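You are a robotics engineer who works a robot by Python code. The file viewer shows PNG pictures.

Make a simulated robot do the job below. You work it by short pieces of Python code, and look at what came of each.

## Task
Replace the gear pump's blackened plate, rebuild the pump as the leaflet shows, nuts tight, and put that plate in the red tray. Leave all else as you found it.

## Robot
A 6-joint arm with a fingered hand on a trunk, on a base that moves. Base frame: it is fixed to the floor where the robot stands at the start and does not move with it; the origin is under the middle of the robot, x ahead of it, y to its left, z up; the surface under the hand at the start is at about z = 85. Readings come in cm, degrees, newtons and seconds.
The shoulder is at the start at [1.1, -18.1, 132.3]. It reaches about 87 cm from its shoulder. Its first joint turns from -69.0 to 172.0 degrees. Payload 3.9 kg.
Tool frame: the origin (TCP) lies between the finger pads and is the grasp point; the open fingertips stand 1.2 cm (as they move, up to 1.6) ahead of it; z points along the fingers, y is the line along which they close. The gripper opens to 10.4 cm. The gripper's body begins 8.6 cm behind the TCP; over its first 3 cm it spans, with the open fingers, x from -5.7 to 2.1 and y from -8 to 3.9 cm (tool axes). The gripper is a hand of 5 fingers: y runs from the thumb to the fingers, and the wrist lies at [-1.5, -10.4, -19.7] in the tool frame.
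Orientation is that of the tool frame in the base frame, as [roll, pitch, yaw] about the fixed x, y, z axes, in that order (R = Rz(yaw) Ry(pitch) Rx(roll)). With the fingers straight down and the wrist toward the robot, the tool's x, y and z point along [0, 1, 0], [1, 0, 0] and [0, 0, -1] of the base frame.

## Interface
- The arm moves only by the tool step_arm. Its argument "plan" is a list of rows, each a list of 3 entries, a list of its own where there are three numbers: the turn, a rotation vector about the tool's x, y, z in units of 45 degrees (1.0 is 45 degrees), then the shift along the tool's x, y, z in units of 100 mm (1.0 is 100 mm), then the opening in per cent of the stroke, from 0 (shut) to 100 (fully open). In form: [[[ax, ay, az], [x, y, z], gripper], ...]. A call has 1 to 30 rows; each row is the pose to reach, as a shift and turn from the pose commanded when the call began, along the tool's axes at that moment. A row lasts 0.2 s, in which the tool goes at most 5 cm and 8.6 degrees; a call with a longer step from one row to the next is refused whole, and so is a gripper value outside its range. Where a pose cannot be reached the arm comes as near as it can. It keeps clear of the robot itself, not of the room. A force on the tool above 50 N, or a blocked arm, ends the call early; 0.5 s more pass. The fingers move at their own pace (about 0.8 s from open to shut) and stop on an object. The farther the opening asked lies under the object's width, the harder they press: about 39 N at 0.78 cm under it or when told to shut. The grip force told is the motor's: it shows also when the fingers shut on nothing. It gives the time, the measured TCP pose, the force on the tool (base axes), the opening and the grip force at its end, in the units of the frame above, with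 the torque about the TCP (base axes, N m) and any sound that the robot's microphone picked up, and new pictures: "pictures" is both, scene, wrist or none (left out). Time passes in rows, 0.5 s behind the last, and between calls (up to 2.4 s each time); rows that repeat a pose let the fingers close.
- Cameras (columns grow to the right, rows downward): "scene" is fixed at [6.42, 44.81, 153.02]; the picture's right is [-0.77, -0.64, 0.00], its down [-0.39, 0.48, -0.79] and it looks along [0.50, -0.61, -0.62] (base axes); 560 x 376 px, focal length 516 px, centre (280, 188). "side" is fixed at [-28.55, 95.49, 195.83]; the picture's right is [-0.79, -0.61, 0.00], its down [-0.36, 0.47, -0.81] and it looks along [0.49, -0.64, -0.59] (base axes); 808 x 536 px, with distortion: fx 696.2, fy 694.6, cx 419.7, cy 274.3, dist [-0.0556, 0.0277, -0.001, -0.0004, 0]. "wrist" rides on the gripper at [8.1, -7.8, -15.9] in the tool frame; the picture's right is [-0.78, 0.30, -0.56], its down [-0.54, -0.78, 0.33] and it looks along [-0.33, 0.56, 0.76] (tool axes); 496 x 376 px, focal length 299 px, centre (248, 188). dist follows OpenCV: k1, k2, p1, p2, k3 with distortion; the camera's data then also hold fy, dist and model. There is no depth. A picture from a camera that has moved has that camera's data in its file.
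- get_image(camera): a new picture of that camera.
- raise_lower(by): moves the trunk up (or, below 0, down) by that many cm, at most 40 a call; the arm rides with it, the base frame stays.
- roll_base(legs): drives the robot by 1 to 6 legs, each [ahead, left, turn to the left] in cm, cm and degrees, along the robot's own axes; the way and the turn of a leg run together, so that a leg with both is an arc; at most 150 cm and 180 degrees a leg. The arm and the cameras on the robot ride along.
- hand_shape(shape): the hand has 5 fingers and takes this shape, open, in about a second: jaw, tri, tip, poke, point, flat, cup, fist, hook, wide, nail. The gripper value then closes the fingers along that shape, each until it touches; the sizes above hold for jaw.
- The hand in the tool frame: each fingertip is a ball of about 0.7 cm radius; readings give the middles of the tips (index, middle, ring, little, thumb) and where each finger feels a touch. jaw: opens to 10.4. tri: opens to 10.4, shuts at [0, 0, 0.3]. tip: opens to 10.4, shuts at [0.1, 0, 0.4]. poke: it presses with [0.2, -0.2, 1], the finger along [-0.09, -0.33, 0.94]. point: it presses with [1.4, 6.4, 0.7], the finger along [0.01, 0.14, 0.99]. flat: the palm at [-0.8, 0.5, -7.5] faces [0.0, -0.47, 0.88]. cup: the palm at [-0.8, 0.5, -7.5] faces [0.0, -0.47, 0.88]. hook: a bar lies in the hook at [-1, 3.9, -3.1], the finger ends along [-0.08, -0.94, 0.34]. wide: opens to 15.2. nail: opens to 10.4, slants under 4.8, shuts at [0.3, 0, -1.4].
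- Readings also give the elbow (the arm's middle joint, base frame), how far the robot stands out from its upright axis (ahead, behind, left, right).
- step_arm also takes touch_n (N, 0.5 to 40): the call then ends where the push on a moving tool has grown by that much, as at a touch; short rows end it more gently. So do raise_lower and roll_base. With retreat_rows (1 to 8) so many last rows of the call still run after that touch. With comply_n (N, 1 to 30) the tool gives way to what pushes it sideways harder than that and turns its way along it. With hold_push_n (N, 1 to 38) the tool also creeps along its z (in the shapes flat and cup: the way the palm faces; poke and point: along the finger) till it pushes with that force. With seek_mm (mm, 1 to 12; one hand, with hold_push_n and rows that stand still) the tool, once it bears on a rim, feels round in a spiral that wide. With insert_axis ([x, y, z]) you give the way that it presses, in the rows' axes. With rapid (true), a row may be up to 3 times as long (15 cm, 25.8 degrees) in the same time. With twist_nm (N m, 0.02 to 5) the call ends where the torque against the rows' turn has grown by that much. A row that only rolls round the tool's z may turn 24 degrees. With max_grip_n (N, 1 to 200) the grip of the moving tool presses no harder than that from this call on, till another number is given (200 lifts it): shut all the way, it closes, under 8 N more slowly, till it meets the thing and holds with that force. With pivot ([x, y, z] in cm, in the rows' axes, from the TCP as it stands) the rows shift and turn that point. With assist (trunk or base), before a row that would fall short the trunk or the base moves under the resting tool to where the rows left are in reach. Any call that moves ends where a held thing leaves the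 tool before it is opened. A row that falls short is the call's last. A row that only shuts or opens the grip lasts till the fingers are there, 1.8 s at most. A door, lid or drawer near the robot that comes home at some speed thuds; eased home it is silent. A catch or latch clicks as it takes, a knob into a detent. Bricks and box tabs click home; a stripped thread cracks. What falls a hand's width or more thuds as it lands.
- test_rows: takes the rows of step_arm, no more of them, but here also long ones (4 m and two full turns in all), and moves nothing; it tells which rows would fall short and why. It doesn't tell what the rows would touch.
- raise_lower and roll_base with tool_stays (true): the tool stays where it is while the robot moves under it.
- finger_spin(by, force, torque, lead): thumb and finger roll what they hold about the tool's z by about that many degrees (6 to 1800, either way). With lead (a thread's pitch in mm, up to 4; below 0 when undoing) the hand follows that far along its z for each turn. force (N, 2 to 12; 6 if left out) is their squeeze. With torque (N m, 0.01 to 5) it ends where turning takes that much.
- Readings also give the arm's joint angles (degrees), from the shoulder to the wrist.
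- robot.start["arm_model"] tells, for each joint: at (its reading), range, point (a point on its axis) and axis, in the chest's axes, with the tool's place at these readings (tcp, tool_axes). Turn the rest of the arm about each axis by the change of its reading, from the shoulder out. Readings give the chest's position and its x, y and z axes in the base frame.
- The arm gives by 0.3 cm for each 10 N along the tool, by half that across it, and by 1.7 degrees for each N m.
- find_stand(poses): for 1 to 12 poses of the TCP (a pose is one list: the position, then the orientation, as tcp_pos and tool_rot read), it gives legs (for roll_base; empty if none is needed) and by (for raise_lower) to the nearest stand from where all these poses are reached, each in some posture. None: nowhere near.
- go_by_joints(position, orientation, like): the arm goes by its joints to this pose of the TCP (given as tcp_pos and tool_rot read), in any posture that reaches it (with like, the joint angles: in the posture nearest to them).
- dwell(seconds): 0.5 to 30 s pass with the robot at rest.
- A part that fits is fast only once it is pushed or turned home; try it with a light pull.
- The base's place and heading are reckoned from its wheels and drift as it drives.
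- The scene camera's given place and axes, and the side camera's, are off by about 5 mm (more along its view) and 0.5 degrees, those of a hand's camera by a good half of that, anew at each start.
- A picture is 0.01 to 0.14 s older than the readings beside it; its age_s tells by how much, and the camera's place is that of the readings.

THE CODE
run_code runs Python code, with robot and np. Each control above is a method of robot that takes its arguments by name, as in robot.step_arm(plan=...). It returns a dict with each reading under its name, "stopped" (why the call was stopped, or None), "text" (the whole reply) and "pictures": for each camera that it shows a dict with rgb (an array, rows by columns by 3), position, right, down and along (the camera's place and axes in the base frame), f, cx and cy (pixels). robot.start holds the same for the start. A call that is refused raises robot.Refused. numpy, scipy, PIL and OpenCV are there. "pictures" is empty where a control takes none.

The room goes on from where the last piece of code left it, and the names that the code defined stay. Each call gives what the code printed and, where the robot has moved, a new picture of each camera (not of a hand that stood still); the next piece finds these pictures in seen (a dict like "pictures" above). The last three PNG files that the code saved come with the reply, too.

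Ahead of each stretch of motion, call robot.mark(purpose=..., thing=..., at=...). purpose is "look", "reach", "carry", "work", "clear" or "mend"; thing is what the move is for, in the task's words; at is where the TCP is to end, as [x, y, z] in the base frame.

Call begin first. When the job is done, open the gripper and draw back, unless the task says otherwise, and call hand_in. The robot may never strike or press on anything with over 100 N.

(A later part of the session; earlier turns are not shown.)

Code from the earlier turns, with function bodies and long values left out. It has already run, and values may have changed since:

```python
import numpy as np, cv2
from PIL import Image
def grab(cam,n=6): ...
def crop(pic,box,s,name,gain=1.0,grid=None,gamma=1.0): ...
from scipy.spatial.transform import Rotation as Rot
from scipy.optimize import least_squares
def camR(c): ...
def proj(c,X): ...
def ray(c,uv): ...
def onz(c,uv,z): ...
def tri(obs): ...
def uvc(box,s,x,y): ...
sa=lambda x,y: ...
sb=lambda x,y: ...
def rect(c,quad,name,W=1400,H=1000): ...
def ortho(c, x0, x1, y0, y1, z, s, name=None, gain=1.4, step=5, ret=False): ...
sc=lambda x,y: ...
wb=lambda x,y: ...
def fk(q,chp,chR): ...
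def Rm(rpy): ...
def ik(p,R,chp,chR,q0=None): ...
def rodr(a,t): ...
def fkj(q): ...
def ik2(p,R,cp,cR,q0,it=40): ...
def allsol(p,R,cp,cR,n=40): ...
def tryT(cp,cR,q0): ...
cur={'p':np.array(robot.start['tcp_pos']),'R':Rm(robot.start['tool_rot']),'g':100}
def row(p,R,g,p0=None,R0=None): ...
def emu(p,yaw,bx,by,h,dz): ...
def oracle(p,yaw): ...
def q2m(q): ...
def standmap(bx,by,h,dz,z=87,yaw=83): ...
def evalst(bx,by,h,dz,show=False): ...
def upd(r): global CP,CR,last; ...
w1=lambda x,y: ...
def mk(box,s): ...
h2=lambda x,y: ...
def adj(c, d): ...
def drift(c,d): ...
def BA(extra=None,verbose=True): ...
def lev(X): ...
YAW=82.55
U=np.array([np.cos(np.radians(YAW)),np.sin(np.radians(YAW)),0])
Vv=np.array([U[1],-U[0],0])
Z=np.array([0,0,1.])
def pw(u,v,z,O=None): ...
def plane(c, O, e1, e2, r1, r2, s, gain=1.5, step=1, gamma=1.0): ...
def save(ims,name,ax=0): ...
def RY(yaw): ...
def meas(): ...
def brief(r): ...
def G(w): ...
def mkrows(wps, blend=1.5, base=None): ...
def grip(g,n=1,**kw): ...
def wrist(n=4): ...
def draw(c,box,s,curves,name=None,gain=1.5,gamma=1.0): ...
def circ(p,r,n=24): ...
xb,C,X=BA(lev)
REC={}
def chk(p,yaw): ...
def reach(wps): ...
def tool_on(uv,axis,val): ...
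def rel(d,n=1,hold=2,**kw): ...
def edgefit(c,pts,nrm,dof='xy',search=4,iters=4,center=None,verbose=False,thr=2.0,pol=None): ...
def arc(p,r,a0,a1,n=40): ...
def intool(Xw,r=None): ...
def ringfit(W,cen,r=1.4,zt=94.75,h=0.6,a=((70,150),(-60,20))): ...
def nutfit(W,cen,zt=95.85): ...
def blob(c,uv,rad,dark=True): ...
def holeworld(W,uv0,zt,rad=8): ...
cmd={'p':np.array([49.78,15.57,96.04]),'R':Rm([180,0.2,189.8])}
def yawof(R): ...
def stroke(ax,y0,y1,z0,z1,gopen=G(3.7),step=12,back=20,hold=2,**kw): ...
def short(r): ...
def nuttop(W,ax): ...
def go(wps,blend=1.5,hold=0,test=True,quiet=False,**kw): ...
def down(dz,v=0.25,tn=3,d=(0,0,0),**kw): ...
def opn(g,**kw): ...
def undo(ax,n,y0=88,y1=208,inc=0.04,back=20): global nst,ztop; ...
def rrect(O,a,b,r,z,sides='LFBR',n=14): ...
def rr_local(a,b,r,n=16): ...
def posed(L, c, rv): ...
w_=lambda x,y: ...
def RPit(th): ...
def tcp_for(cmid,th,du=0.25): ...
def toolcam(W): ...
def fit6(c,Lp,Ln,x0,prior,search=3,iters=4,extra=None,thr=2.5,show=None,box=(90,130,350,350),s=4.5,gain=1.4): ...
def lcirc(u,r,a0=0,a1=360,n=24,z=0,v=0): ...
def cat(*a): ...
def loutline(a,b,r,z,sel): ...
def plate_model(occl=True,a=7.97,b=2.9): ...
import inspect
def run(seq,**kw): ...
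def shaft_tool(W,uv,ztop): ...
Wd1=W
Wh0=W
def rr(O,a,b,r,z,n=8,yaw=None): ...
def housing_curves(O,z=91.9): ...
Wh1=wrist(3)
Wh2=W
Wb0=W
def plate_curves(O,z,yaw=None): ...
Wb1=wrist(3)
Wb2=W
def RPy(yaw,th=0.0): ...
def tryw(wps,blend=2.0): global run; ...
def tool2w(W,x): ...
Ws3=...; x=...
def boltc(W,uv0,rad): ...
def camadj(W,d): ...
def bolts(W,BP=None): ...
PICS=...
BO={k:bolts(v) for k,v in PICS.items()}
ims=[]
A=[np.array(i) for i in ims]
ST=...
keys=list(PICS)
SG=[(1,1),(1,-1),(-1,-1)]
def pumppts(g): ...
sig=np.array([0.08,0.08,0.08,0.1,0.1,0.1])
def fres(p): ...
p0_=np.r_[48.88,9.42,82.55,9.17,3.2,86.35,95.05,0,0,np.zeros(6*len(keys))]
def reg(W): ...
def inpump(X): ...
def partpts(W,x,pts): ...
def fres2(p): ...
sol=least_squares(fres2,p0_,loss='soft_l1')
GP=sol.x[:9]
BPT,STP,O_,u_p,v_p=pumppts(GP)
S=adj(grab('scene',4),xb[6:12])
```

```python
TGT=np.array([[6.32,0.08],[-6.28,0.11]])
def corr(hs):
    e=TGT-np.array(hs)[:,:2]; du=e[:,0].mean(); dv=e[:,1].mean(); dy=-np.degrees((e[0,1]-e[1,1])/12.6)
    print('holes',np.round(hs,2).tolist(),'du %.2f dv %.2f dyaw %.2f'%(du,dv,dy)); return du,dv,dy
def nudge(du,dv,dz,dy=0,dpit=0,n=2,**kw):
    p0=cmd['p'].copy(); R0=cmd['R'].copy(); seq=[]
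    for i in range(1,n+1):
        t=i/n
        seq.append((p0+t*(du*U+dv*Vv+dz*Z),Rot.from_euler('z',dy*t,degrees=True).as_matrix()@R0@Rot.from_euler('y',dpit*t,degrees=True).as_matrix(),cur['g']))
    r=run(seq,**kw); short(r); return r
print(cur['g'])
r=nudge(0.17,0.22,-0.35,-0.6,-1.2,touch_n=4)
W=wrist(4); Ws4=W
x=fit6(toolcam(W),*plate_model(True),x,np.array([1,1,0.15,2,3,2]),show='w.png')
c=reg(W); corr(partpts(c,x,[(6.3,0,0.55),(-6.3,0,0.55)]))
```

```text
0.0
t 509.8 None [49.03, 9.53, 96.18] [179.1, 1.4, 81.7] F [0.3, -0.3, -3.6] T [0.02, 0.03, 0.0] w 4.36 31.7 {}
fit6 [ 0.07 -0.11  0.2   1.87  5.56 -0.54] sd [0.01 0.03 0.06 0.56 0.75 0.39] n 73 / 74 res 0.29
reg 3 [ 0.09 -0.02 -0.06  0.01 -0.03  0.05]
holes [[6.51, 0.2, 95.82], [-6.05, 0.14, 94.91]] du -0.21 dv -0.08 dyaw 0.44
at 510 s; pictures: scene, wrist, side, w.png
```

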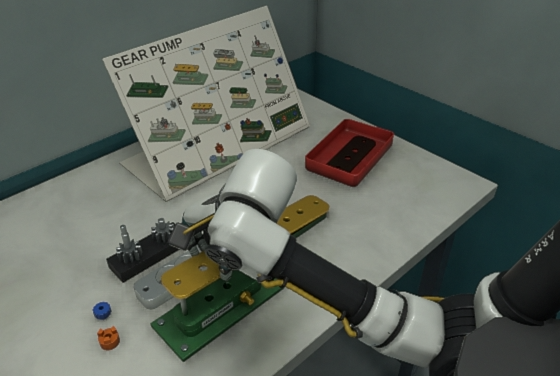

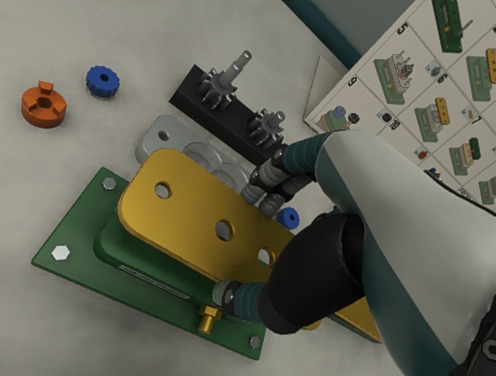

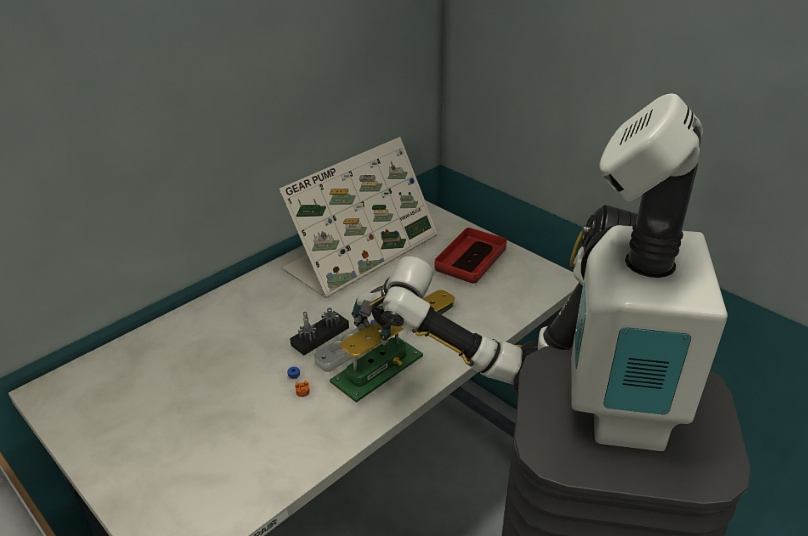

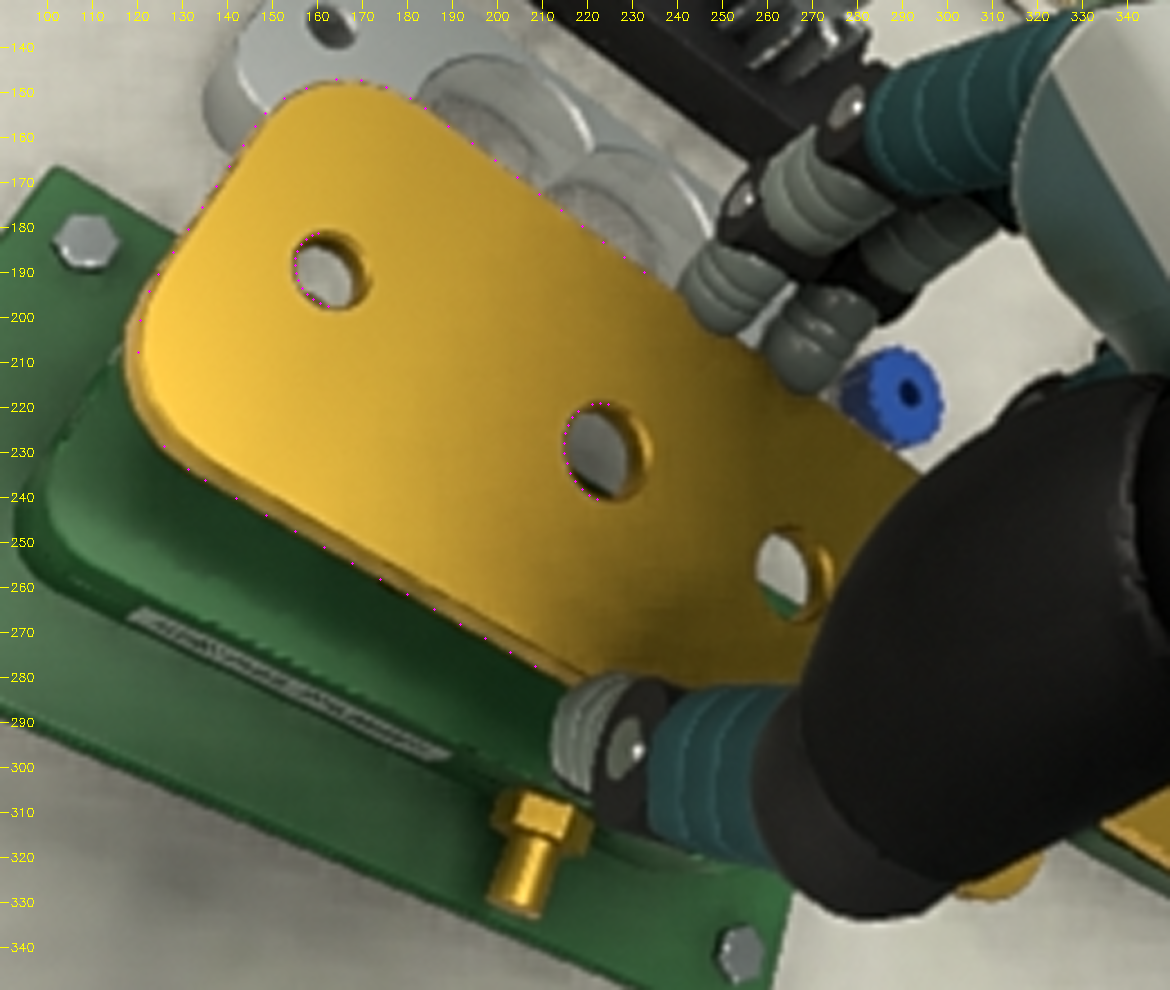

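```python
p0=cmd['p'].copy(); R0=cmd['R'].copy()
R1=Rot.from_euler('z',0.4,degrees=True).as_matrix()@R0
dlat=-0.16*U-0.07*Vv
seq=[(p0+dlat,R1,0)]
for i in range(1,9):
    seq.append((p0+dlat-0.22*i*Z,R1@Rot.from_euler('y',-1.5*min(1,i/4),degrees=True).as_matrix(),0))
r=run(seq,touch_n=4.5); short(r); print(r['fingertips'])
W=wrist(4); Ws5=W
x=fit6(toolcam(W),*plate_model(True),x,np.array([1,1,0.15,2,3,2]),show='w.png')
c=reg(W); corr(partpts(c,x,[(6.3,0,0.55),(-6.3,0,0.55)]))
S=adj(grab('scene',4),xb[6:12])
b=crop(S,(150,235,270,325),8,'s.png',1.4,10)
```

```text
t 512.2 stopped in row 9: the force on the tool changed by as much as was asked; the commanded pose now lies on the row's line, as far along as the tool got [49.02, 9.33, 94.67] [179.1, 3.1, 82.3] F [0.3, 0.2, -0.3] T [0.01, -0.01, -0.01] w 1.16 31.9 {}
[[0.73, 1.16, 0.21], [-1.02, -0.04, -0.44], [-2.53, -0.49, -6.51], [-3.61, -0.63, -6.96], [0.28, 0.69, -0.63]]
fit6 [ 0.1  -0.78 -0.3   3.9   5.9   1.01] sd [0.02 0.07 0.12 0.72 0.97 0.61] n 32 / 74 res 0.36
reg 3 [ 0.04  0.02 -0.18  0.1  -0.06 -0.08]
holes [[6.39, -0.41, 94.54], [-6.19, -0.71, 93.9]] du -0.08 dv 0.65 dyaw 1.52
at 513 s; pictures: scene, wrist, side, w.png, s.png
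```

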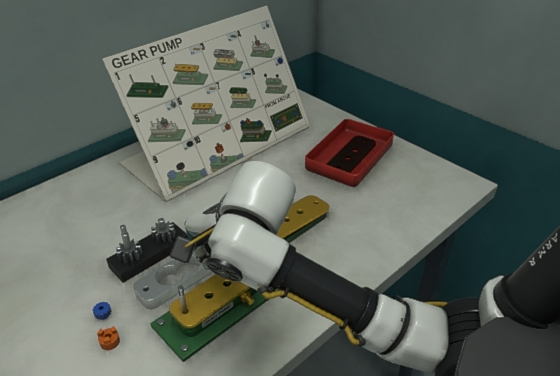

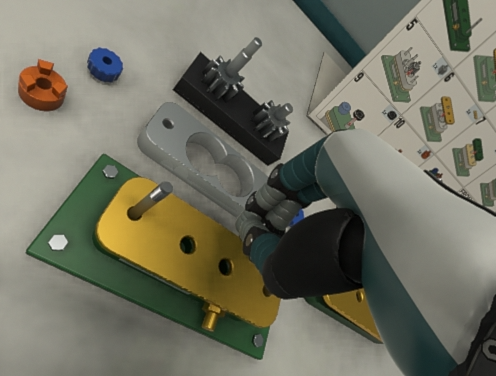

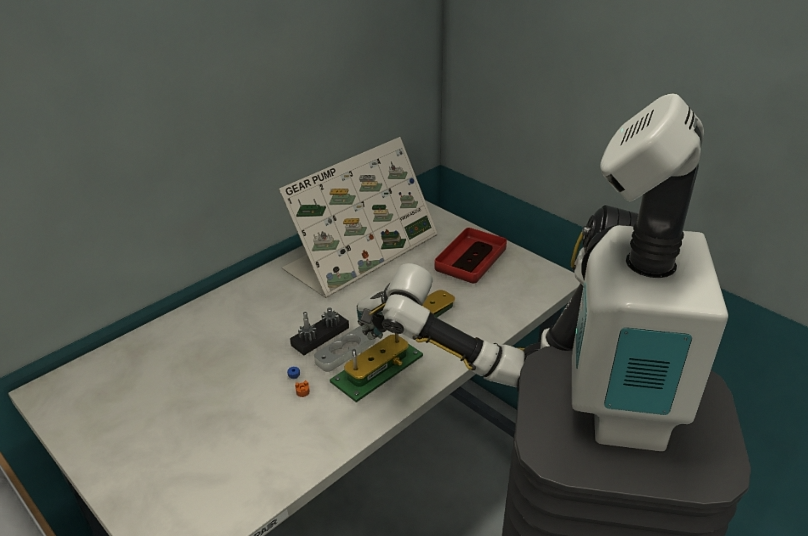

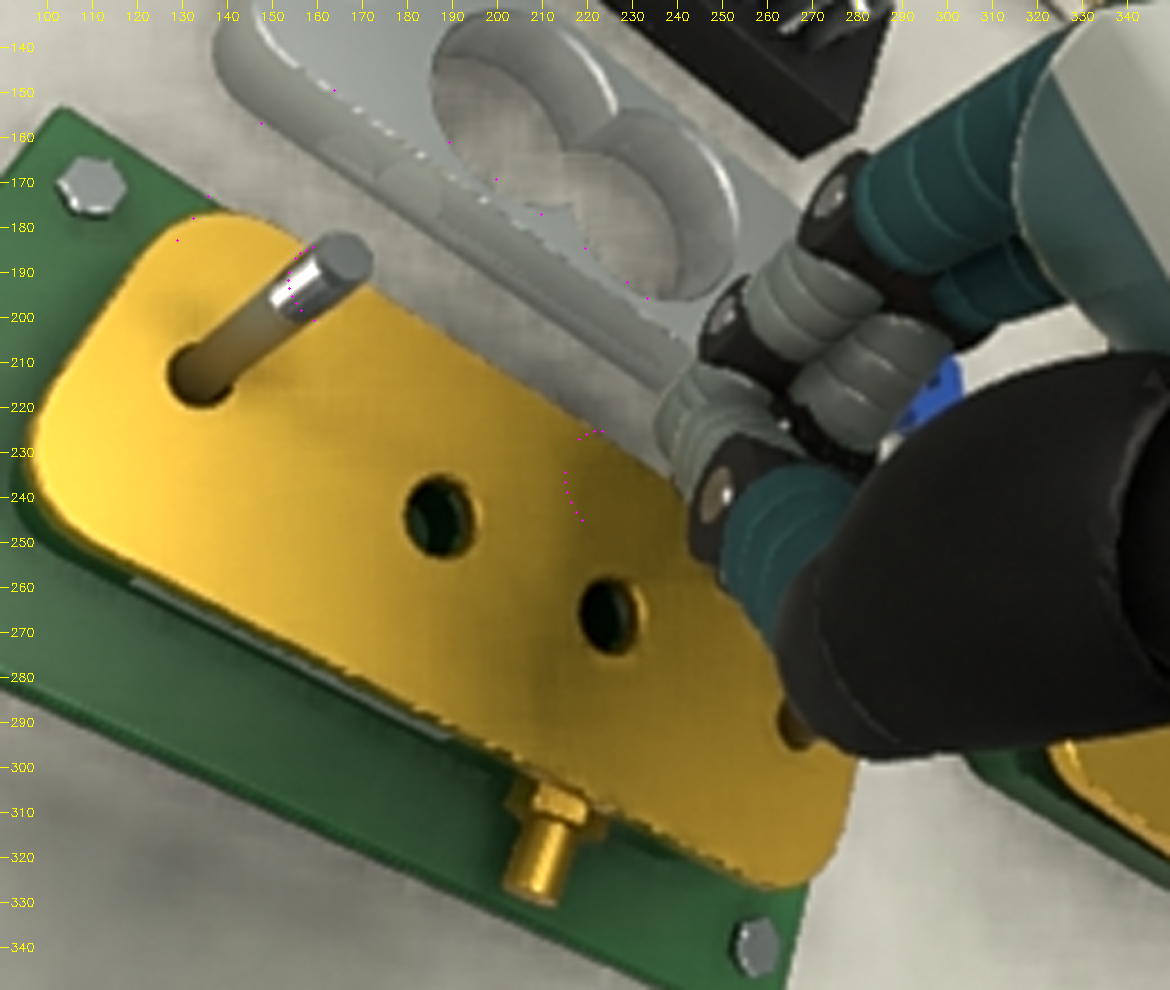

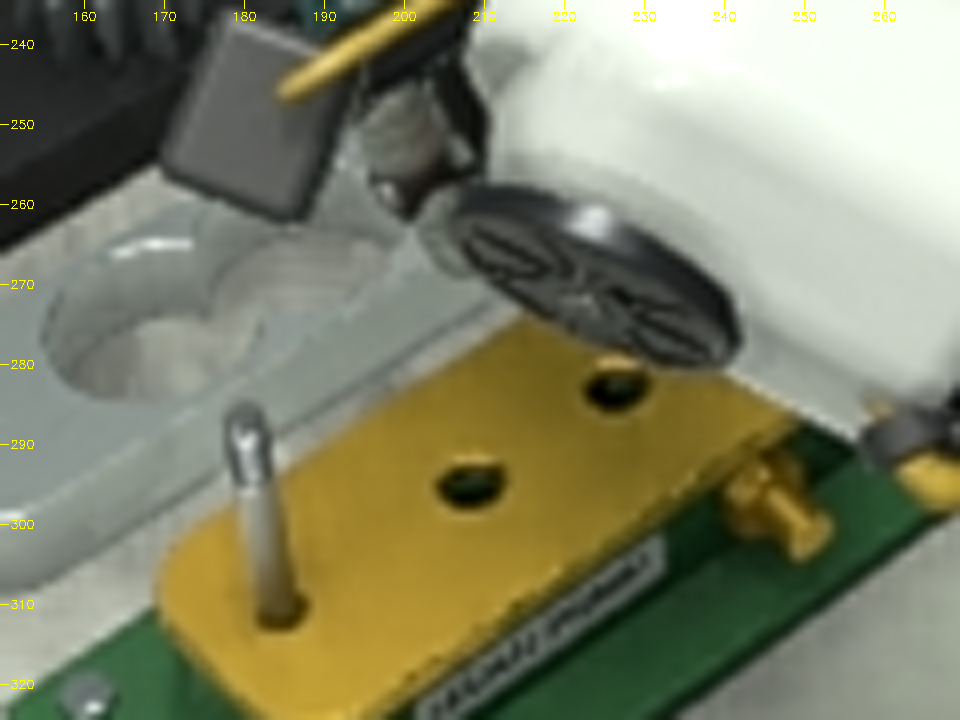

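```python
print(last['text'])
c=reg(W)
Rt=Rot.from_euler('xyz',c['rot'],degrees=True).as_matrix()
t0=Rt.T@(O_+0.1*v_p+89.5*Z-c['tcp']); 
e0=Rot.from_matrix(Rt.T@RY(GP[2])).as_euler('xyz',degrees=True)
xx=fit6(toolcam(W),*plate_model(False),np.r_[t0,e0],np.array([1,1,0.5,3,3,2]))
print(np.round(partpts(c,xx,[(6.3,0,0),(-6.3,0,0),(0,2.9,0),(0,-2.9,0)]),2))
a=draw(c,(90,140,330,350),4,plate_curves(O_+0.1*v_p,89.5,GP[2])+[circ(STP,0.3)],'w.png',1.4)
```

```text
t: 512.2
tcp_pos: [49.02, 9.33, 94.67]
tool_rot: [179.1, 3.1, 82.3]
ft_force: [0.3, 0.2, -0.3]
torque: [0.01, -0.01, -0.01]
grip_width: 1.16
grip_force: 31.9
shape: tri
fingertips: [[0.73, 1.16, 0.21], [-1.02, -0.04, -0.44], [-2.53, -0.49, -6.51], [-3.61, -0.63, -6.96], [0.28, 0.69, -0.63]]
joint angles: [11.6, -1.2, 0.0, 107.0, -24.2, -87.1, 28.4]
elbow: [11.43, 3.33, 100.48]
joints allow a turn about the tool's z of: [70.0, -130.0]
trunk travel left (down, up): [-42.7, 3.1]
robot x, y, heading: [-5.8, 14.09, 27.5]
stands out: [51.2, 31.5, 28.9, 35.3]
chest position: [-8.16, 12.24, 132.45]
chest axes: [[0.8869, 0.4619, -0.0042], [-0.4618, 0.887, 0.0025], [0.0049, -0.0002, 1.0]]
stopped in row 9: the force on the tool changed by as much as was asked; the commanded pose now lies on the row's line, as far along as the tool got
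reg 3 [ 0.04  0.02 -0.18  0.1  -0.06 -0.08]
fit6 [ 0.3  -0.21  5.01  2.2   2.67 -0.24] sd [0.01 0.02 0.04 0.72 0.57 0.28] n 89 / 92 res 0.25
[[ 6.29  0.14 89.43]
 [-6.31  0.1  89.5 ]
 [-0.02  3.02 89.4 ]
 [-0.   -2.78 89.53]]
at 513 s; pictures: w.png
```

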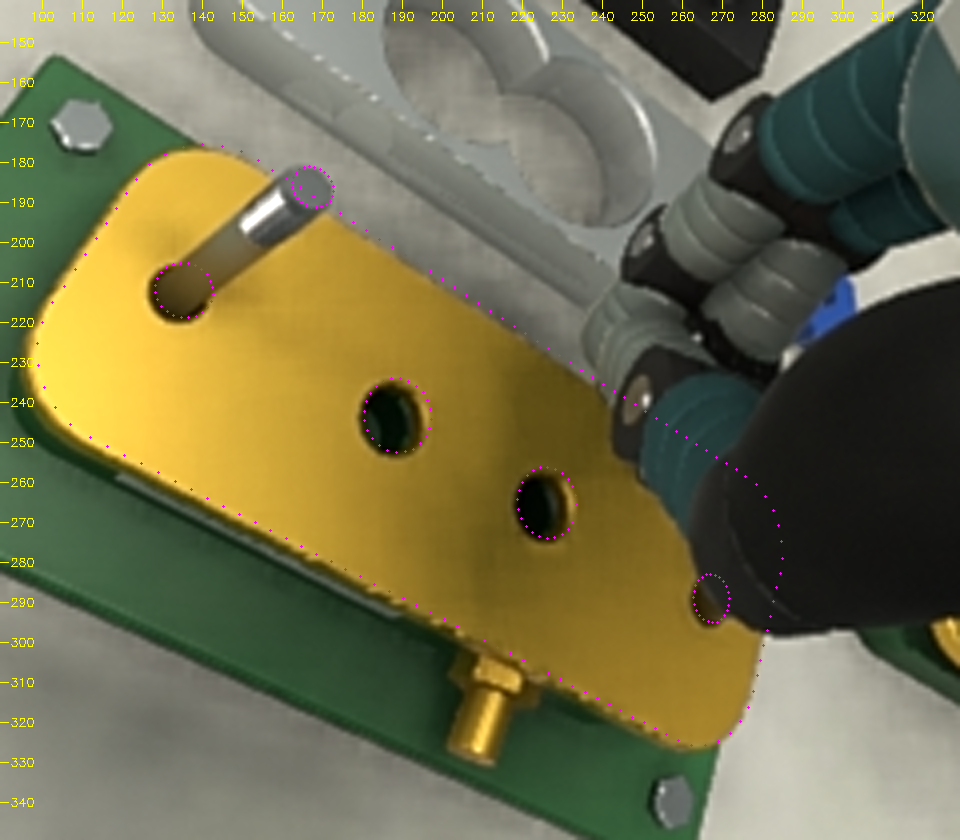

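```python
hp=REC['hous_park']
print(cmd['p'],Rot.from_matrix(cmd['R']).as_euler('xyz',degrees=True),hp['p'],hp['meas'])
robot.mark(purpose='reach',thing='housing',at=list(hp['meas']))
T=hp['meas']*np.array([1,1,0])+0.05*U
r=go([(np.array([T[0]-3,T[1],94.2]),RY(YAW),G(7.2),2.0),(T+92.5*Z,RY(YAW),G(7.2),2.0),(T+89.4*Z,RY(YAW),G(7.2),1.2)],blend=1.5)
W=wrist(3); Wh4=W
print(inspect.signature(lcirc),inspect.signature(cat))
```

```text
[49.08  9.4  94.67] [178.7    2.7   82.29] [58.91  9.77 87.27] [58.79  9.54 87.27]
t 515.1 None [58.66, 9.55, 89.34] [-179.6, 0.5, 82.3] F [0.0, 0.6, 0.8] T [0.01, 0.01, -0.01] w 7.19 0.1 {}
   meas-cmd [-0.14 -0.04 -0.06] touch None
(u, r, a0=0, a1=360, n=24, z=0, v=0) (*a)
at 515 s; pictures: scene, wrist, side
```

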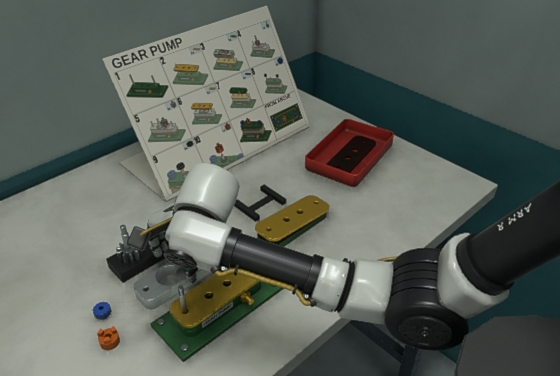

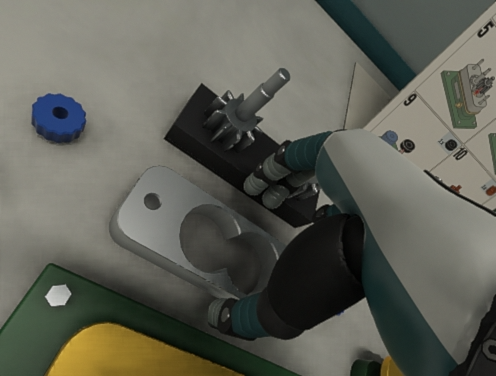

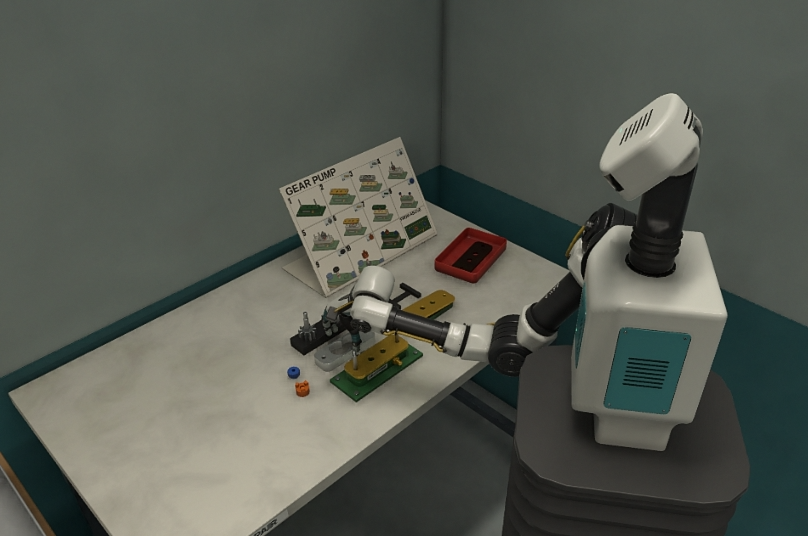

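```python
def seg(p,q,nrm,n):
    t=np.linspace(0,1,n)[:,None]; return (np.array(p)*(1-t)+np.array(q)*t, np.tile(np.array(nrm,float),(n,1)))
def housing_model(a=7.7,b=2.65,rp=2.2,rh=0.5):
    return cat(seg((2.6,b,0.05),(6.1,b,0.05),(0,1,0),12),seg((2.0,-b,2.35),(6.1,-b,2.35),(0,-1,0),14),
               seg((a,-1.1,0.3),(a,1.1,0.3),(1,0,0),8),
               lcirc(a-1.45,1.45,10,80,6,0.05,b-1.45),lcirc(a-1.45,1.45,-80,-30,5,2.3,-(b-1.45)),
               lcirc(1.8,rp,-125,50,30),lcirc(6.3,rh,-110,40,14))
def regd(W,key):
    j=keys.index(key); d=sol.x[9+6*j:15+6*j]
    c=camadj(W,d); c['tcp']=np.array(W['tcp'])+d[:3]; c['rot']=(Rot.from_rotvec(np.radians(d[3:]))*Rot.from_euler('xyz',W['rot'],degrees=True)).as_euler('xyz',degrees=True)
    return c
HH=[(6.3,0,2.4),(-6.3,0,2.4)]
for k,x0 in [('Wh0',[-0.4,0.1,2.0,0,0,0]),('Wh1',[-0.2,-0.1,-0.65,0,0,0]),('hp',[-0.15,-0.1,-0.45,0,0,0]),('Wh2',[-0.1,-0.1,-0.35,0,0,0])]:
    xx=fit6(toolcam(PICS[k]),*housing_model(),np.array(x0,float),np.array([1,1,0.2,2,2,2]),show='a.png' if k=='Wh1' else None)
    print(k,np.round(partpts(regd(PICS[k],k),xx,HH),2).tolist())
x=fit6(toolcam(W),*housing_model(),np.array([0,0,1.75,0,0,0]),np.array([1,1,0.2,1,1,2]),show='w.png')
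```

```text
fit6 [-0.42  0.    1.89 -0.44  0.32  0.04] sd [0.01 0.03 0.07 0.27 0.67 0.28] n 81 / 89 res 0.12
Wh0 [[6.27, -0.06, 89.64], [-6.33, -0.11, 89.64]]
fit6 [-0.29 -0.2  -0.7  -0.27  0.03  0.23] sd [0.01 0.02 0.06 0.27 0.55 0.29] n 82 / 89 res 0.13
Wh1 [[6.2, -0.12, 89.47], [-6.4, -0.24, 89.53]]
fit6 [-0.19 -0.27 -0.55  0.    0.4  -0.3 ] sd [0.01 0.02 0.05 0.24 0.56 0.27] n 80 / 89 res 0.12
hp [[6.38, -0.14, 89.61], [-6.22, -0.13, 89.61]]
fit6 [-0.15 -0.26 -0.2   0.47  1.19 -0.01] sd [0.01 0.03 0.06 0.3  0.64 0.3 ] n 79 / 89 res 0.23
Wh2 [[6.5, -0.21, 96.14], [-6.1, -0.27, 95.95]]
fit6 [ 0.04 -0.27  1.76 -1.65  0.19  0.92] sd [0.01 0.03 0.07 0.32 0.65 0.26] n 80 / 89 res 0.25
at 515 s; pictures: a.png, w.png
```

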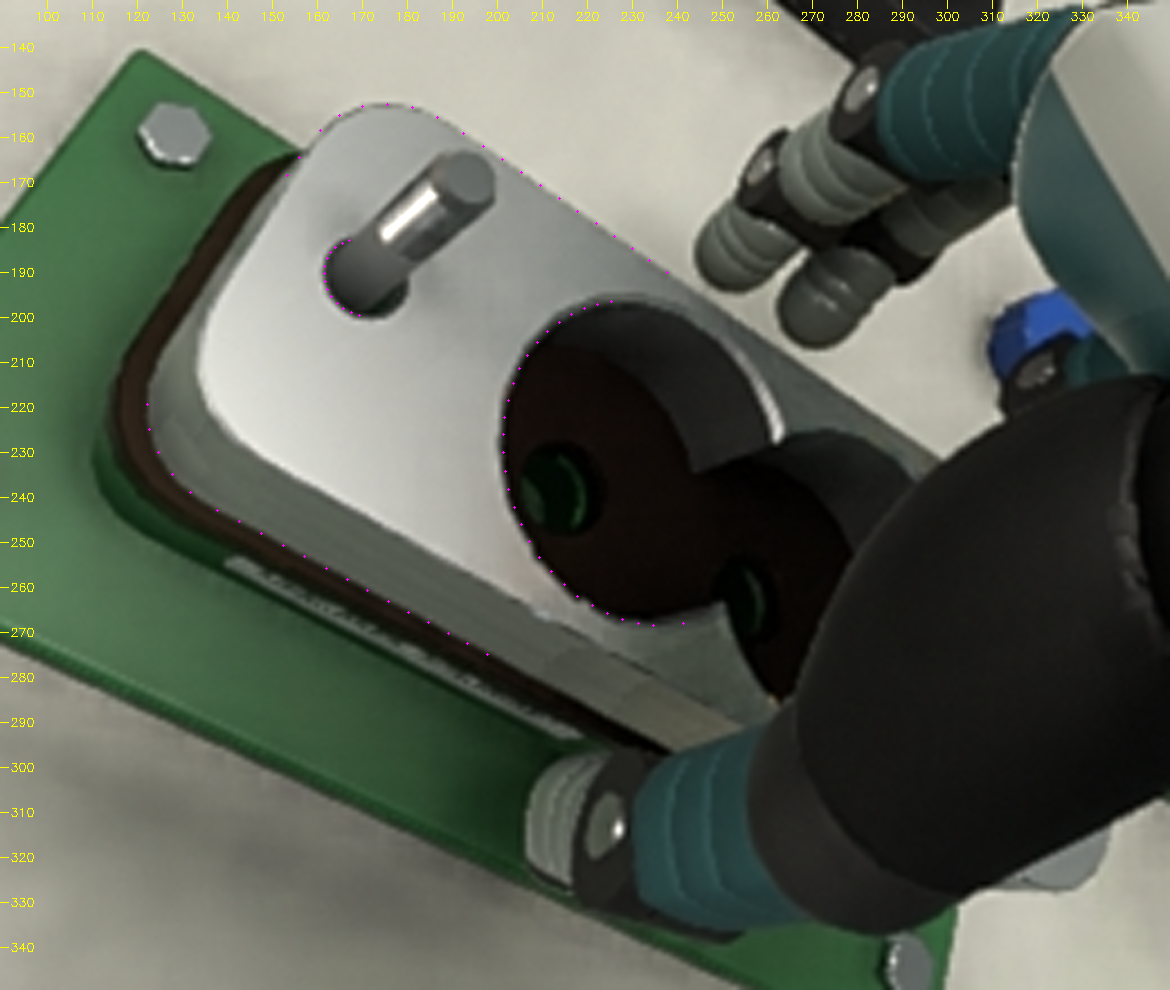

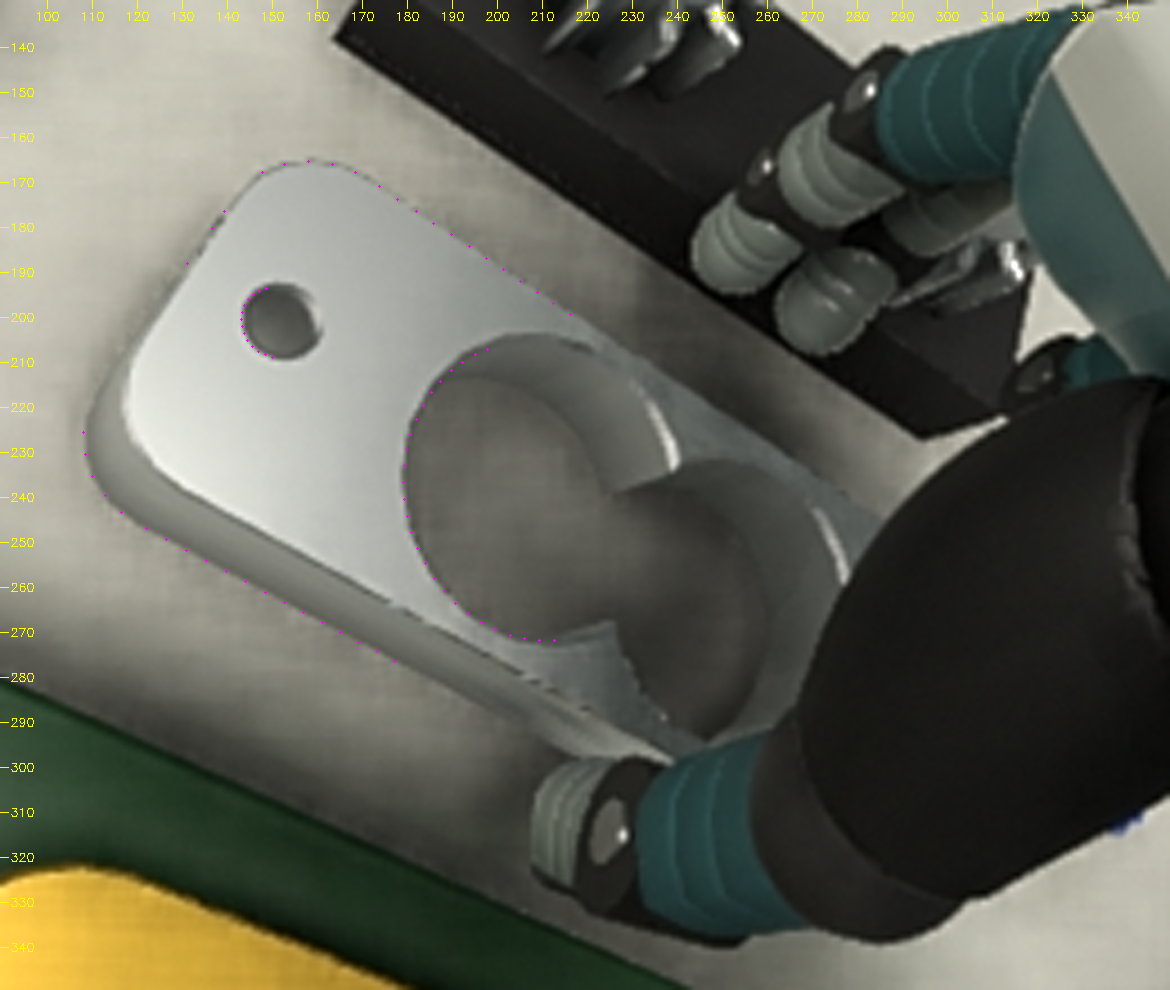

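```python
r=down(2.35,0.6,4,d=-0.12*Vv+0.03*U)
r=run([(cmd['p'],cmd['R'],0)]*3,max_grip_n=20); short(r); print(r['fingertips'])
W=wrist(3)
x=fit6(toolcam(W),*housing_model(),np.array([0,-0.15,-0.55,0,0,0]),np.array([1,1,0.2,1,1,2]))
robot.mark(purpose='carry',thing='housing',at=list(pw(0,0,91.4)))
p0=cmd['p'].copy()
off=np.array(r['tcp_pos'])-cmd['p']; print('off',off)
T=O_-x[0]*U-x[1]*Vv+0.05*Vv
r=go([(p0+1.0*Z,None,None,0.5),(np.array([p0[0],p0[1],98.4]),None,None,2.2),(T+98.4*Z,None,None,2.2),(T+97.85*Z,None,None,0.5)],blend=1.5)
W=wrist(4); Wh5=W; print(r['fingertips'])
x=fit6(toolcam(W),*housing_model(),x+np.array([0,0,0.15,0,0,0]),np.array([1,1,0.2,2,2,2]),show='w.png')
TGT=np.array([[6.31,0.0],[-6.29,0.0]])
c=reg(W); corr(partpts(c,x,HH))
```

```text
t 516.6 None [58.54, 9.69, 87.02] [-179.7, 0.5, 82.3] F [0.6, -0.1, 0.2] T [-0.02, 0.04, 0.0] w 7.16 0.1 {}
   touch [None, None, None, None, [0.32, -4.92, 1.08]]
t 518.7 None [58.55, 9.68, 87.03] [-179.9, 0.4, 82.4] F [0.53, -0.11, 0.0] T [0.01, -0.01, 0.0] w 4.51 20.0 {}
[[0.72, 3.18, 0.47], [-0.97, 3.19, 0.41], [-2.52, -0.64, -6.32], [-3.65, -0.72, -6.92], [0.04, -3.07, 0.36]]
fit6 [-0.08 -0.16 -0.5  -1.75  0.82  0.83] sd [0.01 0.03 0.07 0.28 0.64 0.3 ] n 75 / 89 res 0.23
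off [-0.13  0.05 -0.02]
t 521.9 None [48.9, 9.49, 97.87] [-179.8, 0.4, 82.4] F [-0.4, 0.4, -3.3] T [0.04, 0.01, 0.03] w 4.43 20.0 {}
   meas-cmd [-0.14  0.01  0.02] touch [[0.72, 2.72, 0.42], [-0.95, 2.66, 0.45], None, None, [0.03, -2.61, 0.32]]
[[0.72, 3.18, 0.47], [-0.97, 3.19, 0.41], [-2.49, -0.45, -6.67], [-3.65, -0.67, -7.13], [0.04, -3.07, 0.36]]
fit6 [-0.08 -0.21 -0.51 -1.45  1.93  0.59] sd [0.01 0.03 0.07 0.26 0.69 0.31] n 82 / 89 res 0.23
reg 3 [ 0.06 -0.1   0.05 -0.05 -0.01  0.06]
holes [[6.26, 0.08, 96.19], [-6.33, -0.1, 95.87]] du 0.05 dv 0.01 dyaw 0.83
at 522 s; pictures: scene, wrist, side, w.png
```

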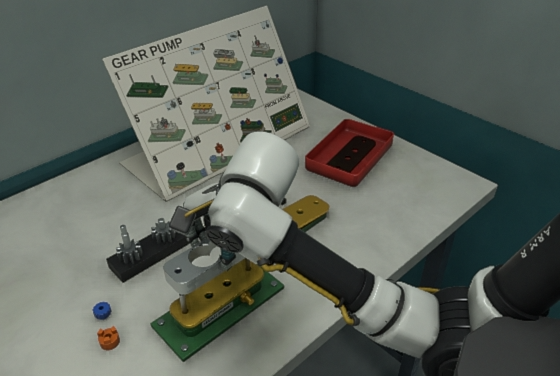

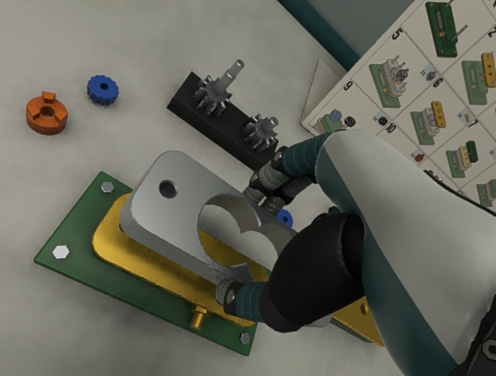

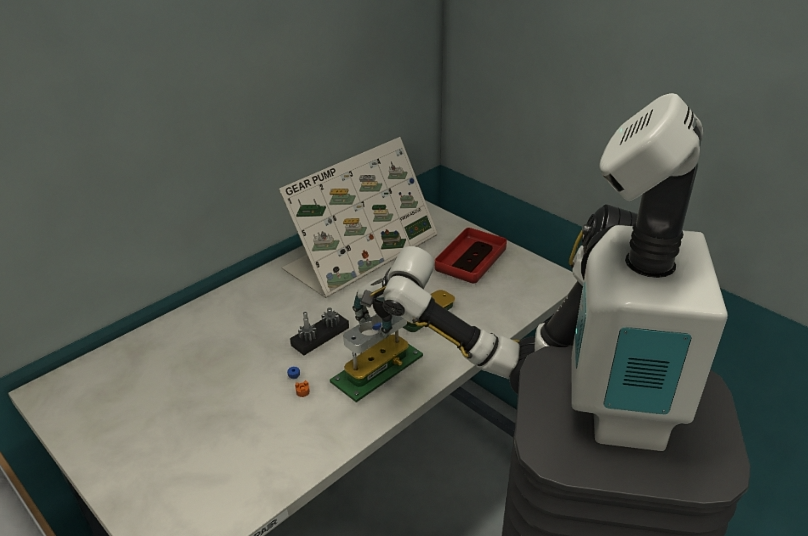

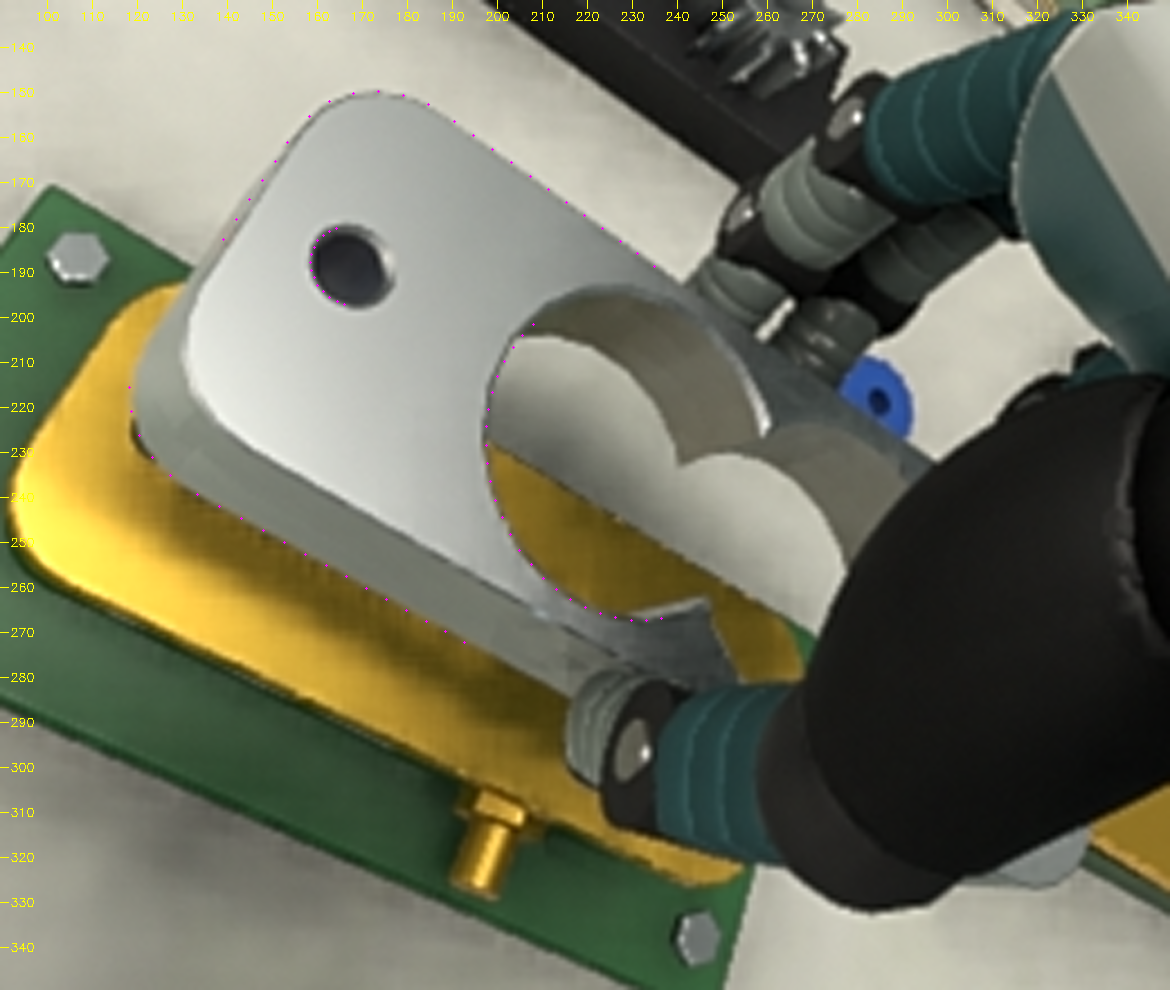

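```python
p0=cmd['p'].copy(); R0=cmd['R'].copy()
R1=Rot.from_euler('z',0.6,degrees=True).as_matrix()@R0@Rot.from_euler('y',-1.0,degrees=True).as_matrix()@Rot.from_euler('x',0.6,degrees=True).as_matrix()
dlat=0.02*U+0.01*Vv
seq=[(p0+dlat-0.2*Z,R1,0)]+[(p0+dlat-(0.2+0.25*i)*Z,R1,0) for i in range(1,8)]
r=run(seq,touch_n=4.5); short(r); print(r['fingertips'])
W=wrist(4); Wh6=W
x=fit6(toolcam(W),*housing_model(),x,np.array([1,1,0.2,2,2,2]),show='w.png')
c=reg(W); corr(partpts(c,x,HH))
```

```text
t 524.5 None [48.97, 9.32, 95.83] [-179.0, 1.1, 82.8] F [1.1, 2.8, -2.3] T [0.02, 0.0, -0.04] w 4.44 19.5 {}
[[0.91, 3.07, 0.49], [-0.82, 3.12, 0.39], [-2.49, -0.45, -6.67], [-3.65, -0.67, -7.13], [0.04, -3.07, 0.36]]
fit6 [-0.04 -0.05 -0.32 -0.34  4.83 -0.48] sd [0.01 0.04 0.1  0.36 0.87 0.36] n 85 / 89 res 0.33
reg 3 [ 0.05 -0.01 -0.11  0.01 -0.02  0.02]
holes [[6.31, 0.08, 94.06], [-6.26, 0.19, 93.23]] du -0.02 dv -0.14 dyaw -0.53
at 524 s; pictures: scene, wrist, side, w.png
```

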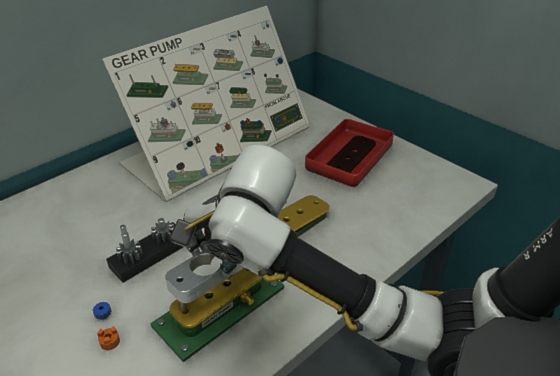

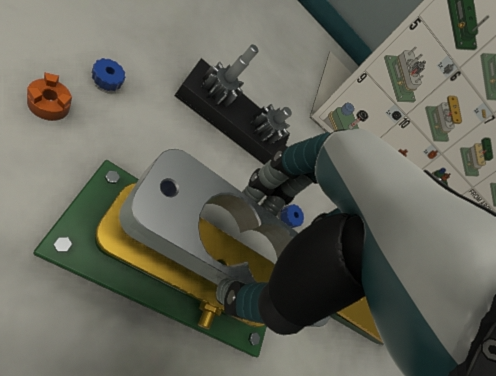

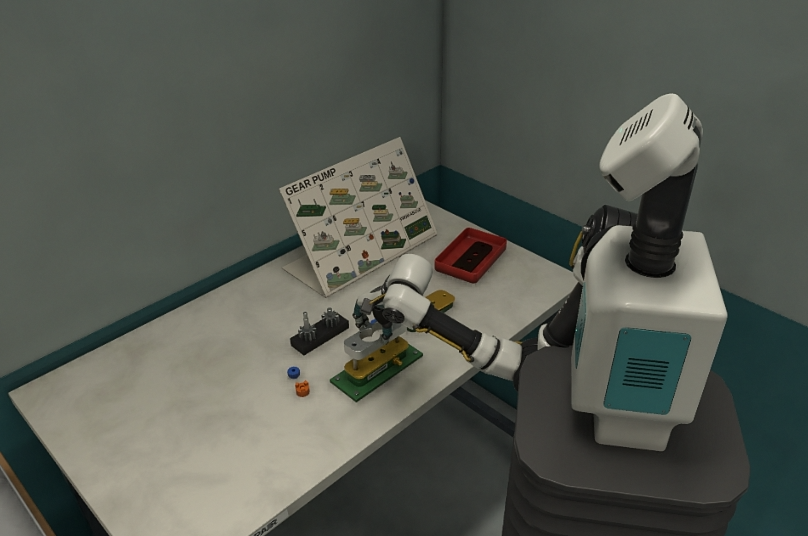

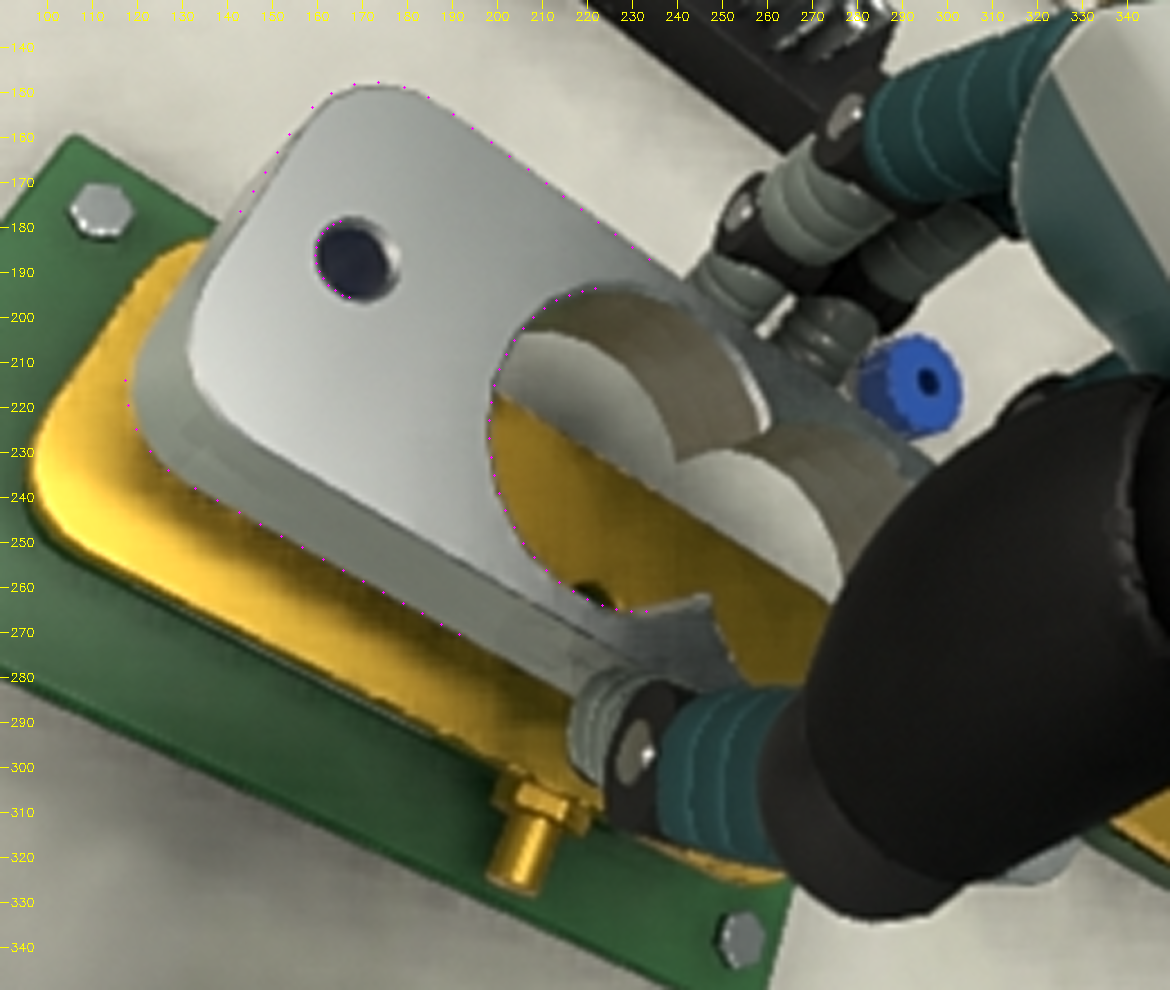

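```python
p0=cmd['p'].copy(); R0=cmd['R'].copy()
R1=R0@Rot.from_euler('y',-1.2,degrees=True).as_matrix()@Rot.from_euler('x',-0.4,degrees=True).as_matrix()
dlat=0.1*U+0.0*Vv
zs=[0.3,0.7,1.2,1.7,2.2,2.7,3.2,3.6,3.9,4.15,4.4,4.65,4.9]
seq=[(p0+dlat-z*Z,R1,0) for z in zs]
r=run(seq,touch_n=6.5); short(r); print(r['fingertips'])
W=wrist(4); Wh7=W
x=fit6(toolcam(W),*housing_model(),x*np.array([1,1,1,1,0.6,1]),np.array([1,1,0.2,2,2,2]),show='w.png')
c=reg(W); corr(partpts(c,x,HH))
```

```text
t 527.3 None [48.98, 9.48, 91.23] [-179.8, 2.5, 83.0] F [1.8, -0.2, 2.0] T [-0.04, -0.06, -0.02] w 4.44 20.1 {}
[[0.91, 3.07, 0.49], [-0.91, 3.05, 0.4], [-2.49, -0.45, -6.67], [-3.65, -0.67, -7.13], [0.04, -3.07, 0.36]]
fit6 [-0.08 -0.15 -0.5  -1.46  2.55  0.98] sd [0.01 0.03 0.07 0.32 0.62 0.32] n 78 / 89 res 0.25
reg 3 [-0.11 -0.02 -0.13  0.11 -0.04 -0.17]
holes [[6.28, 0.04, 89.23], [-6.32, -0.14, 89.19]] du 0.03 dv 0.05 dyaw 0.86
at 527 s; pictures: scene, wrist, side, w.png
```

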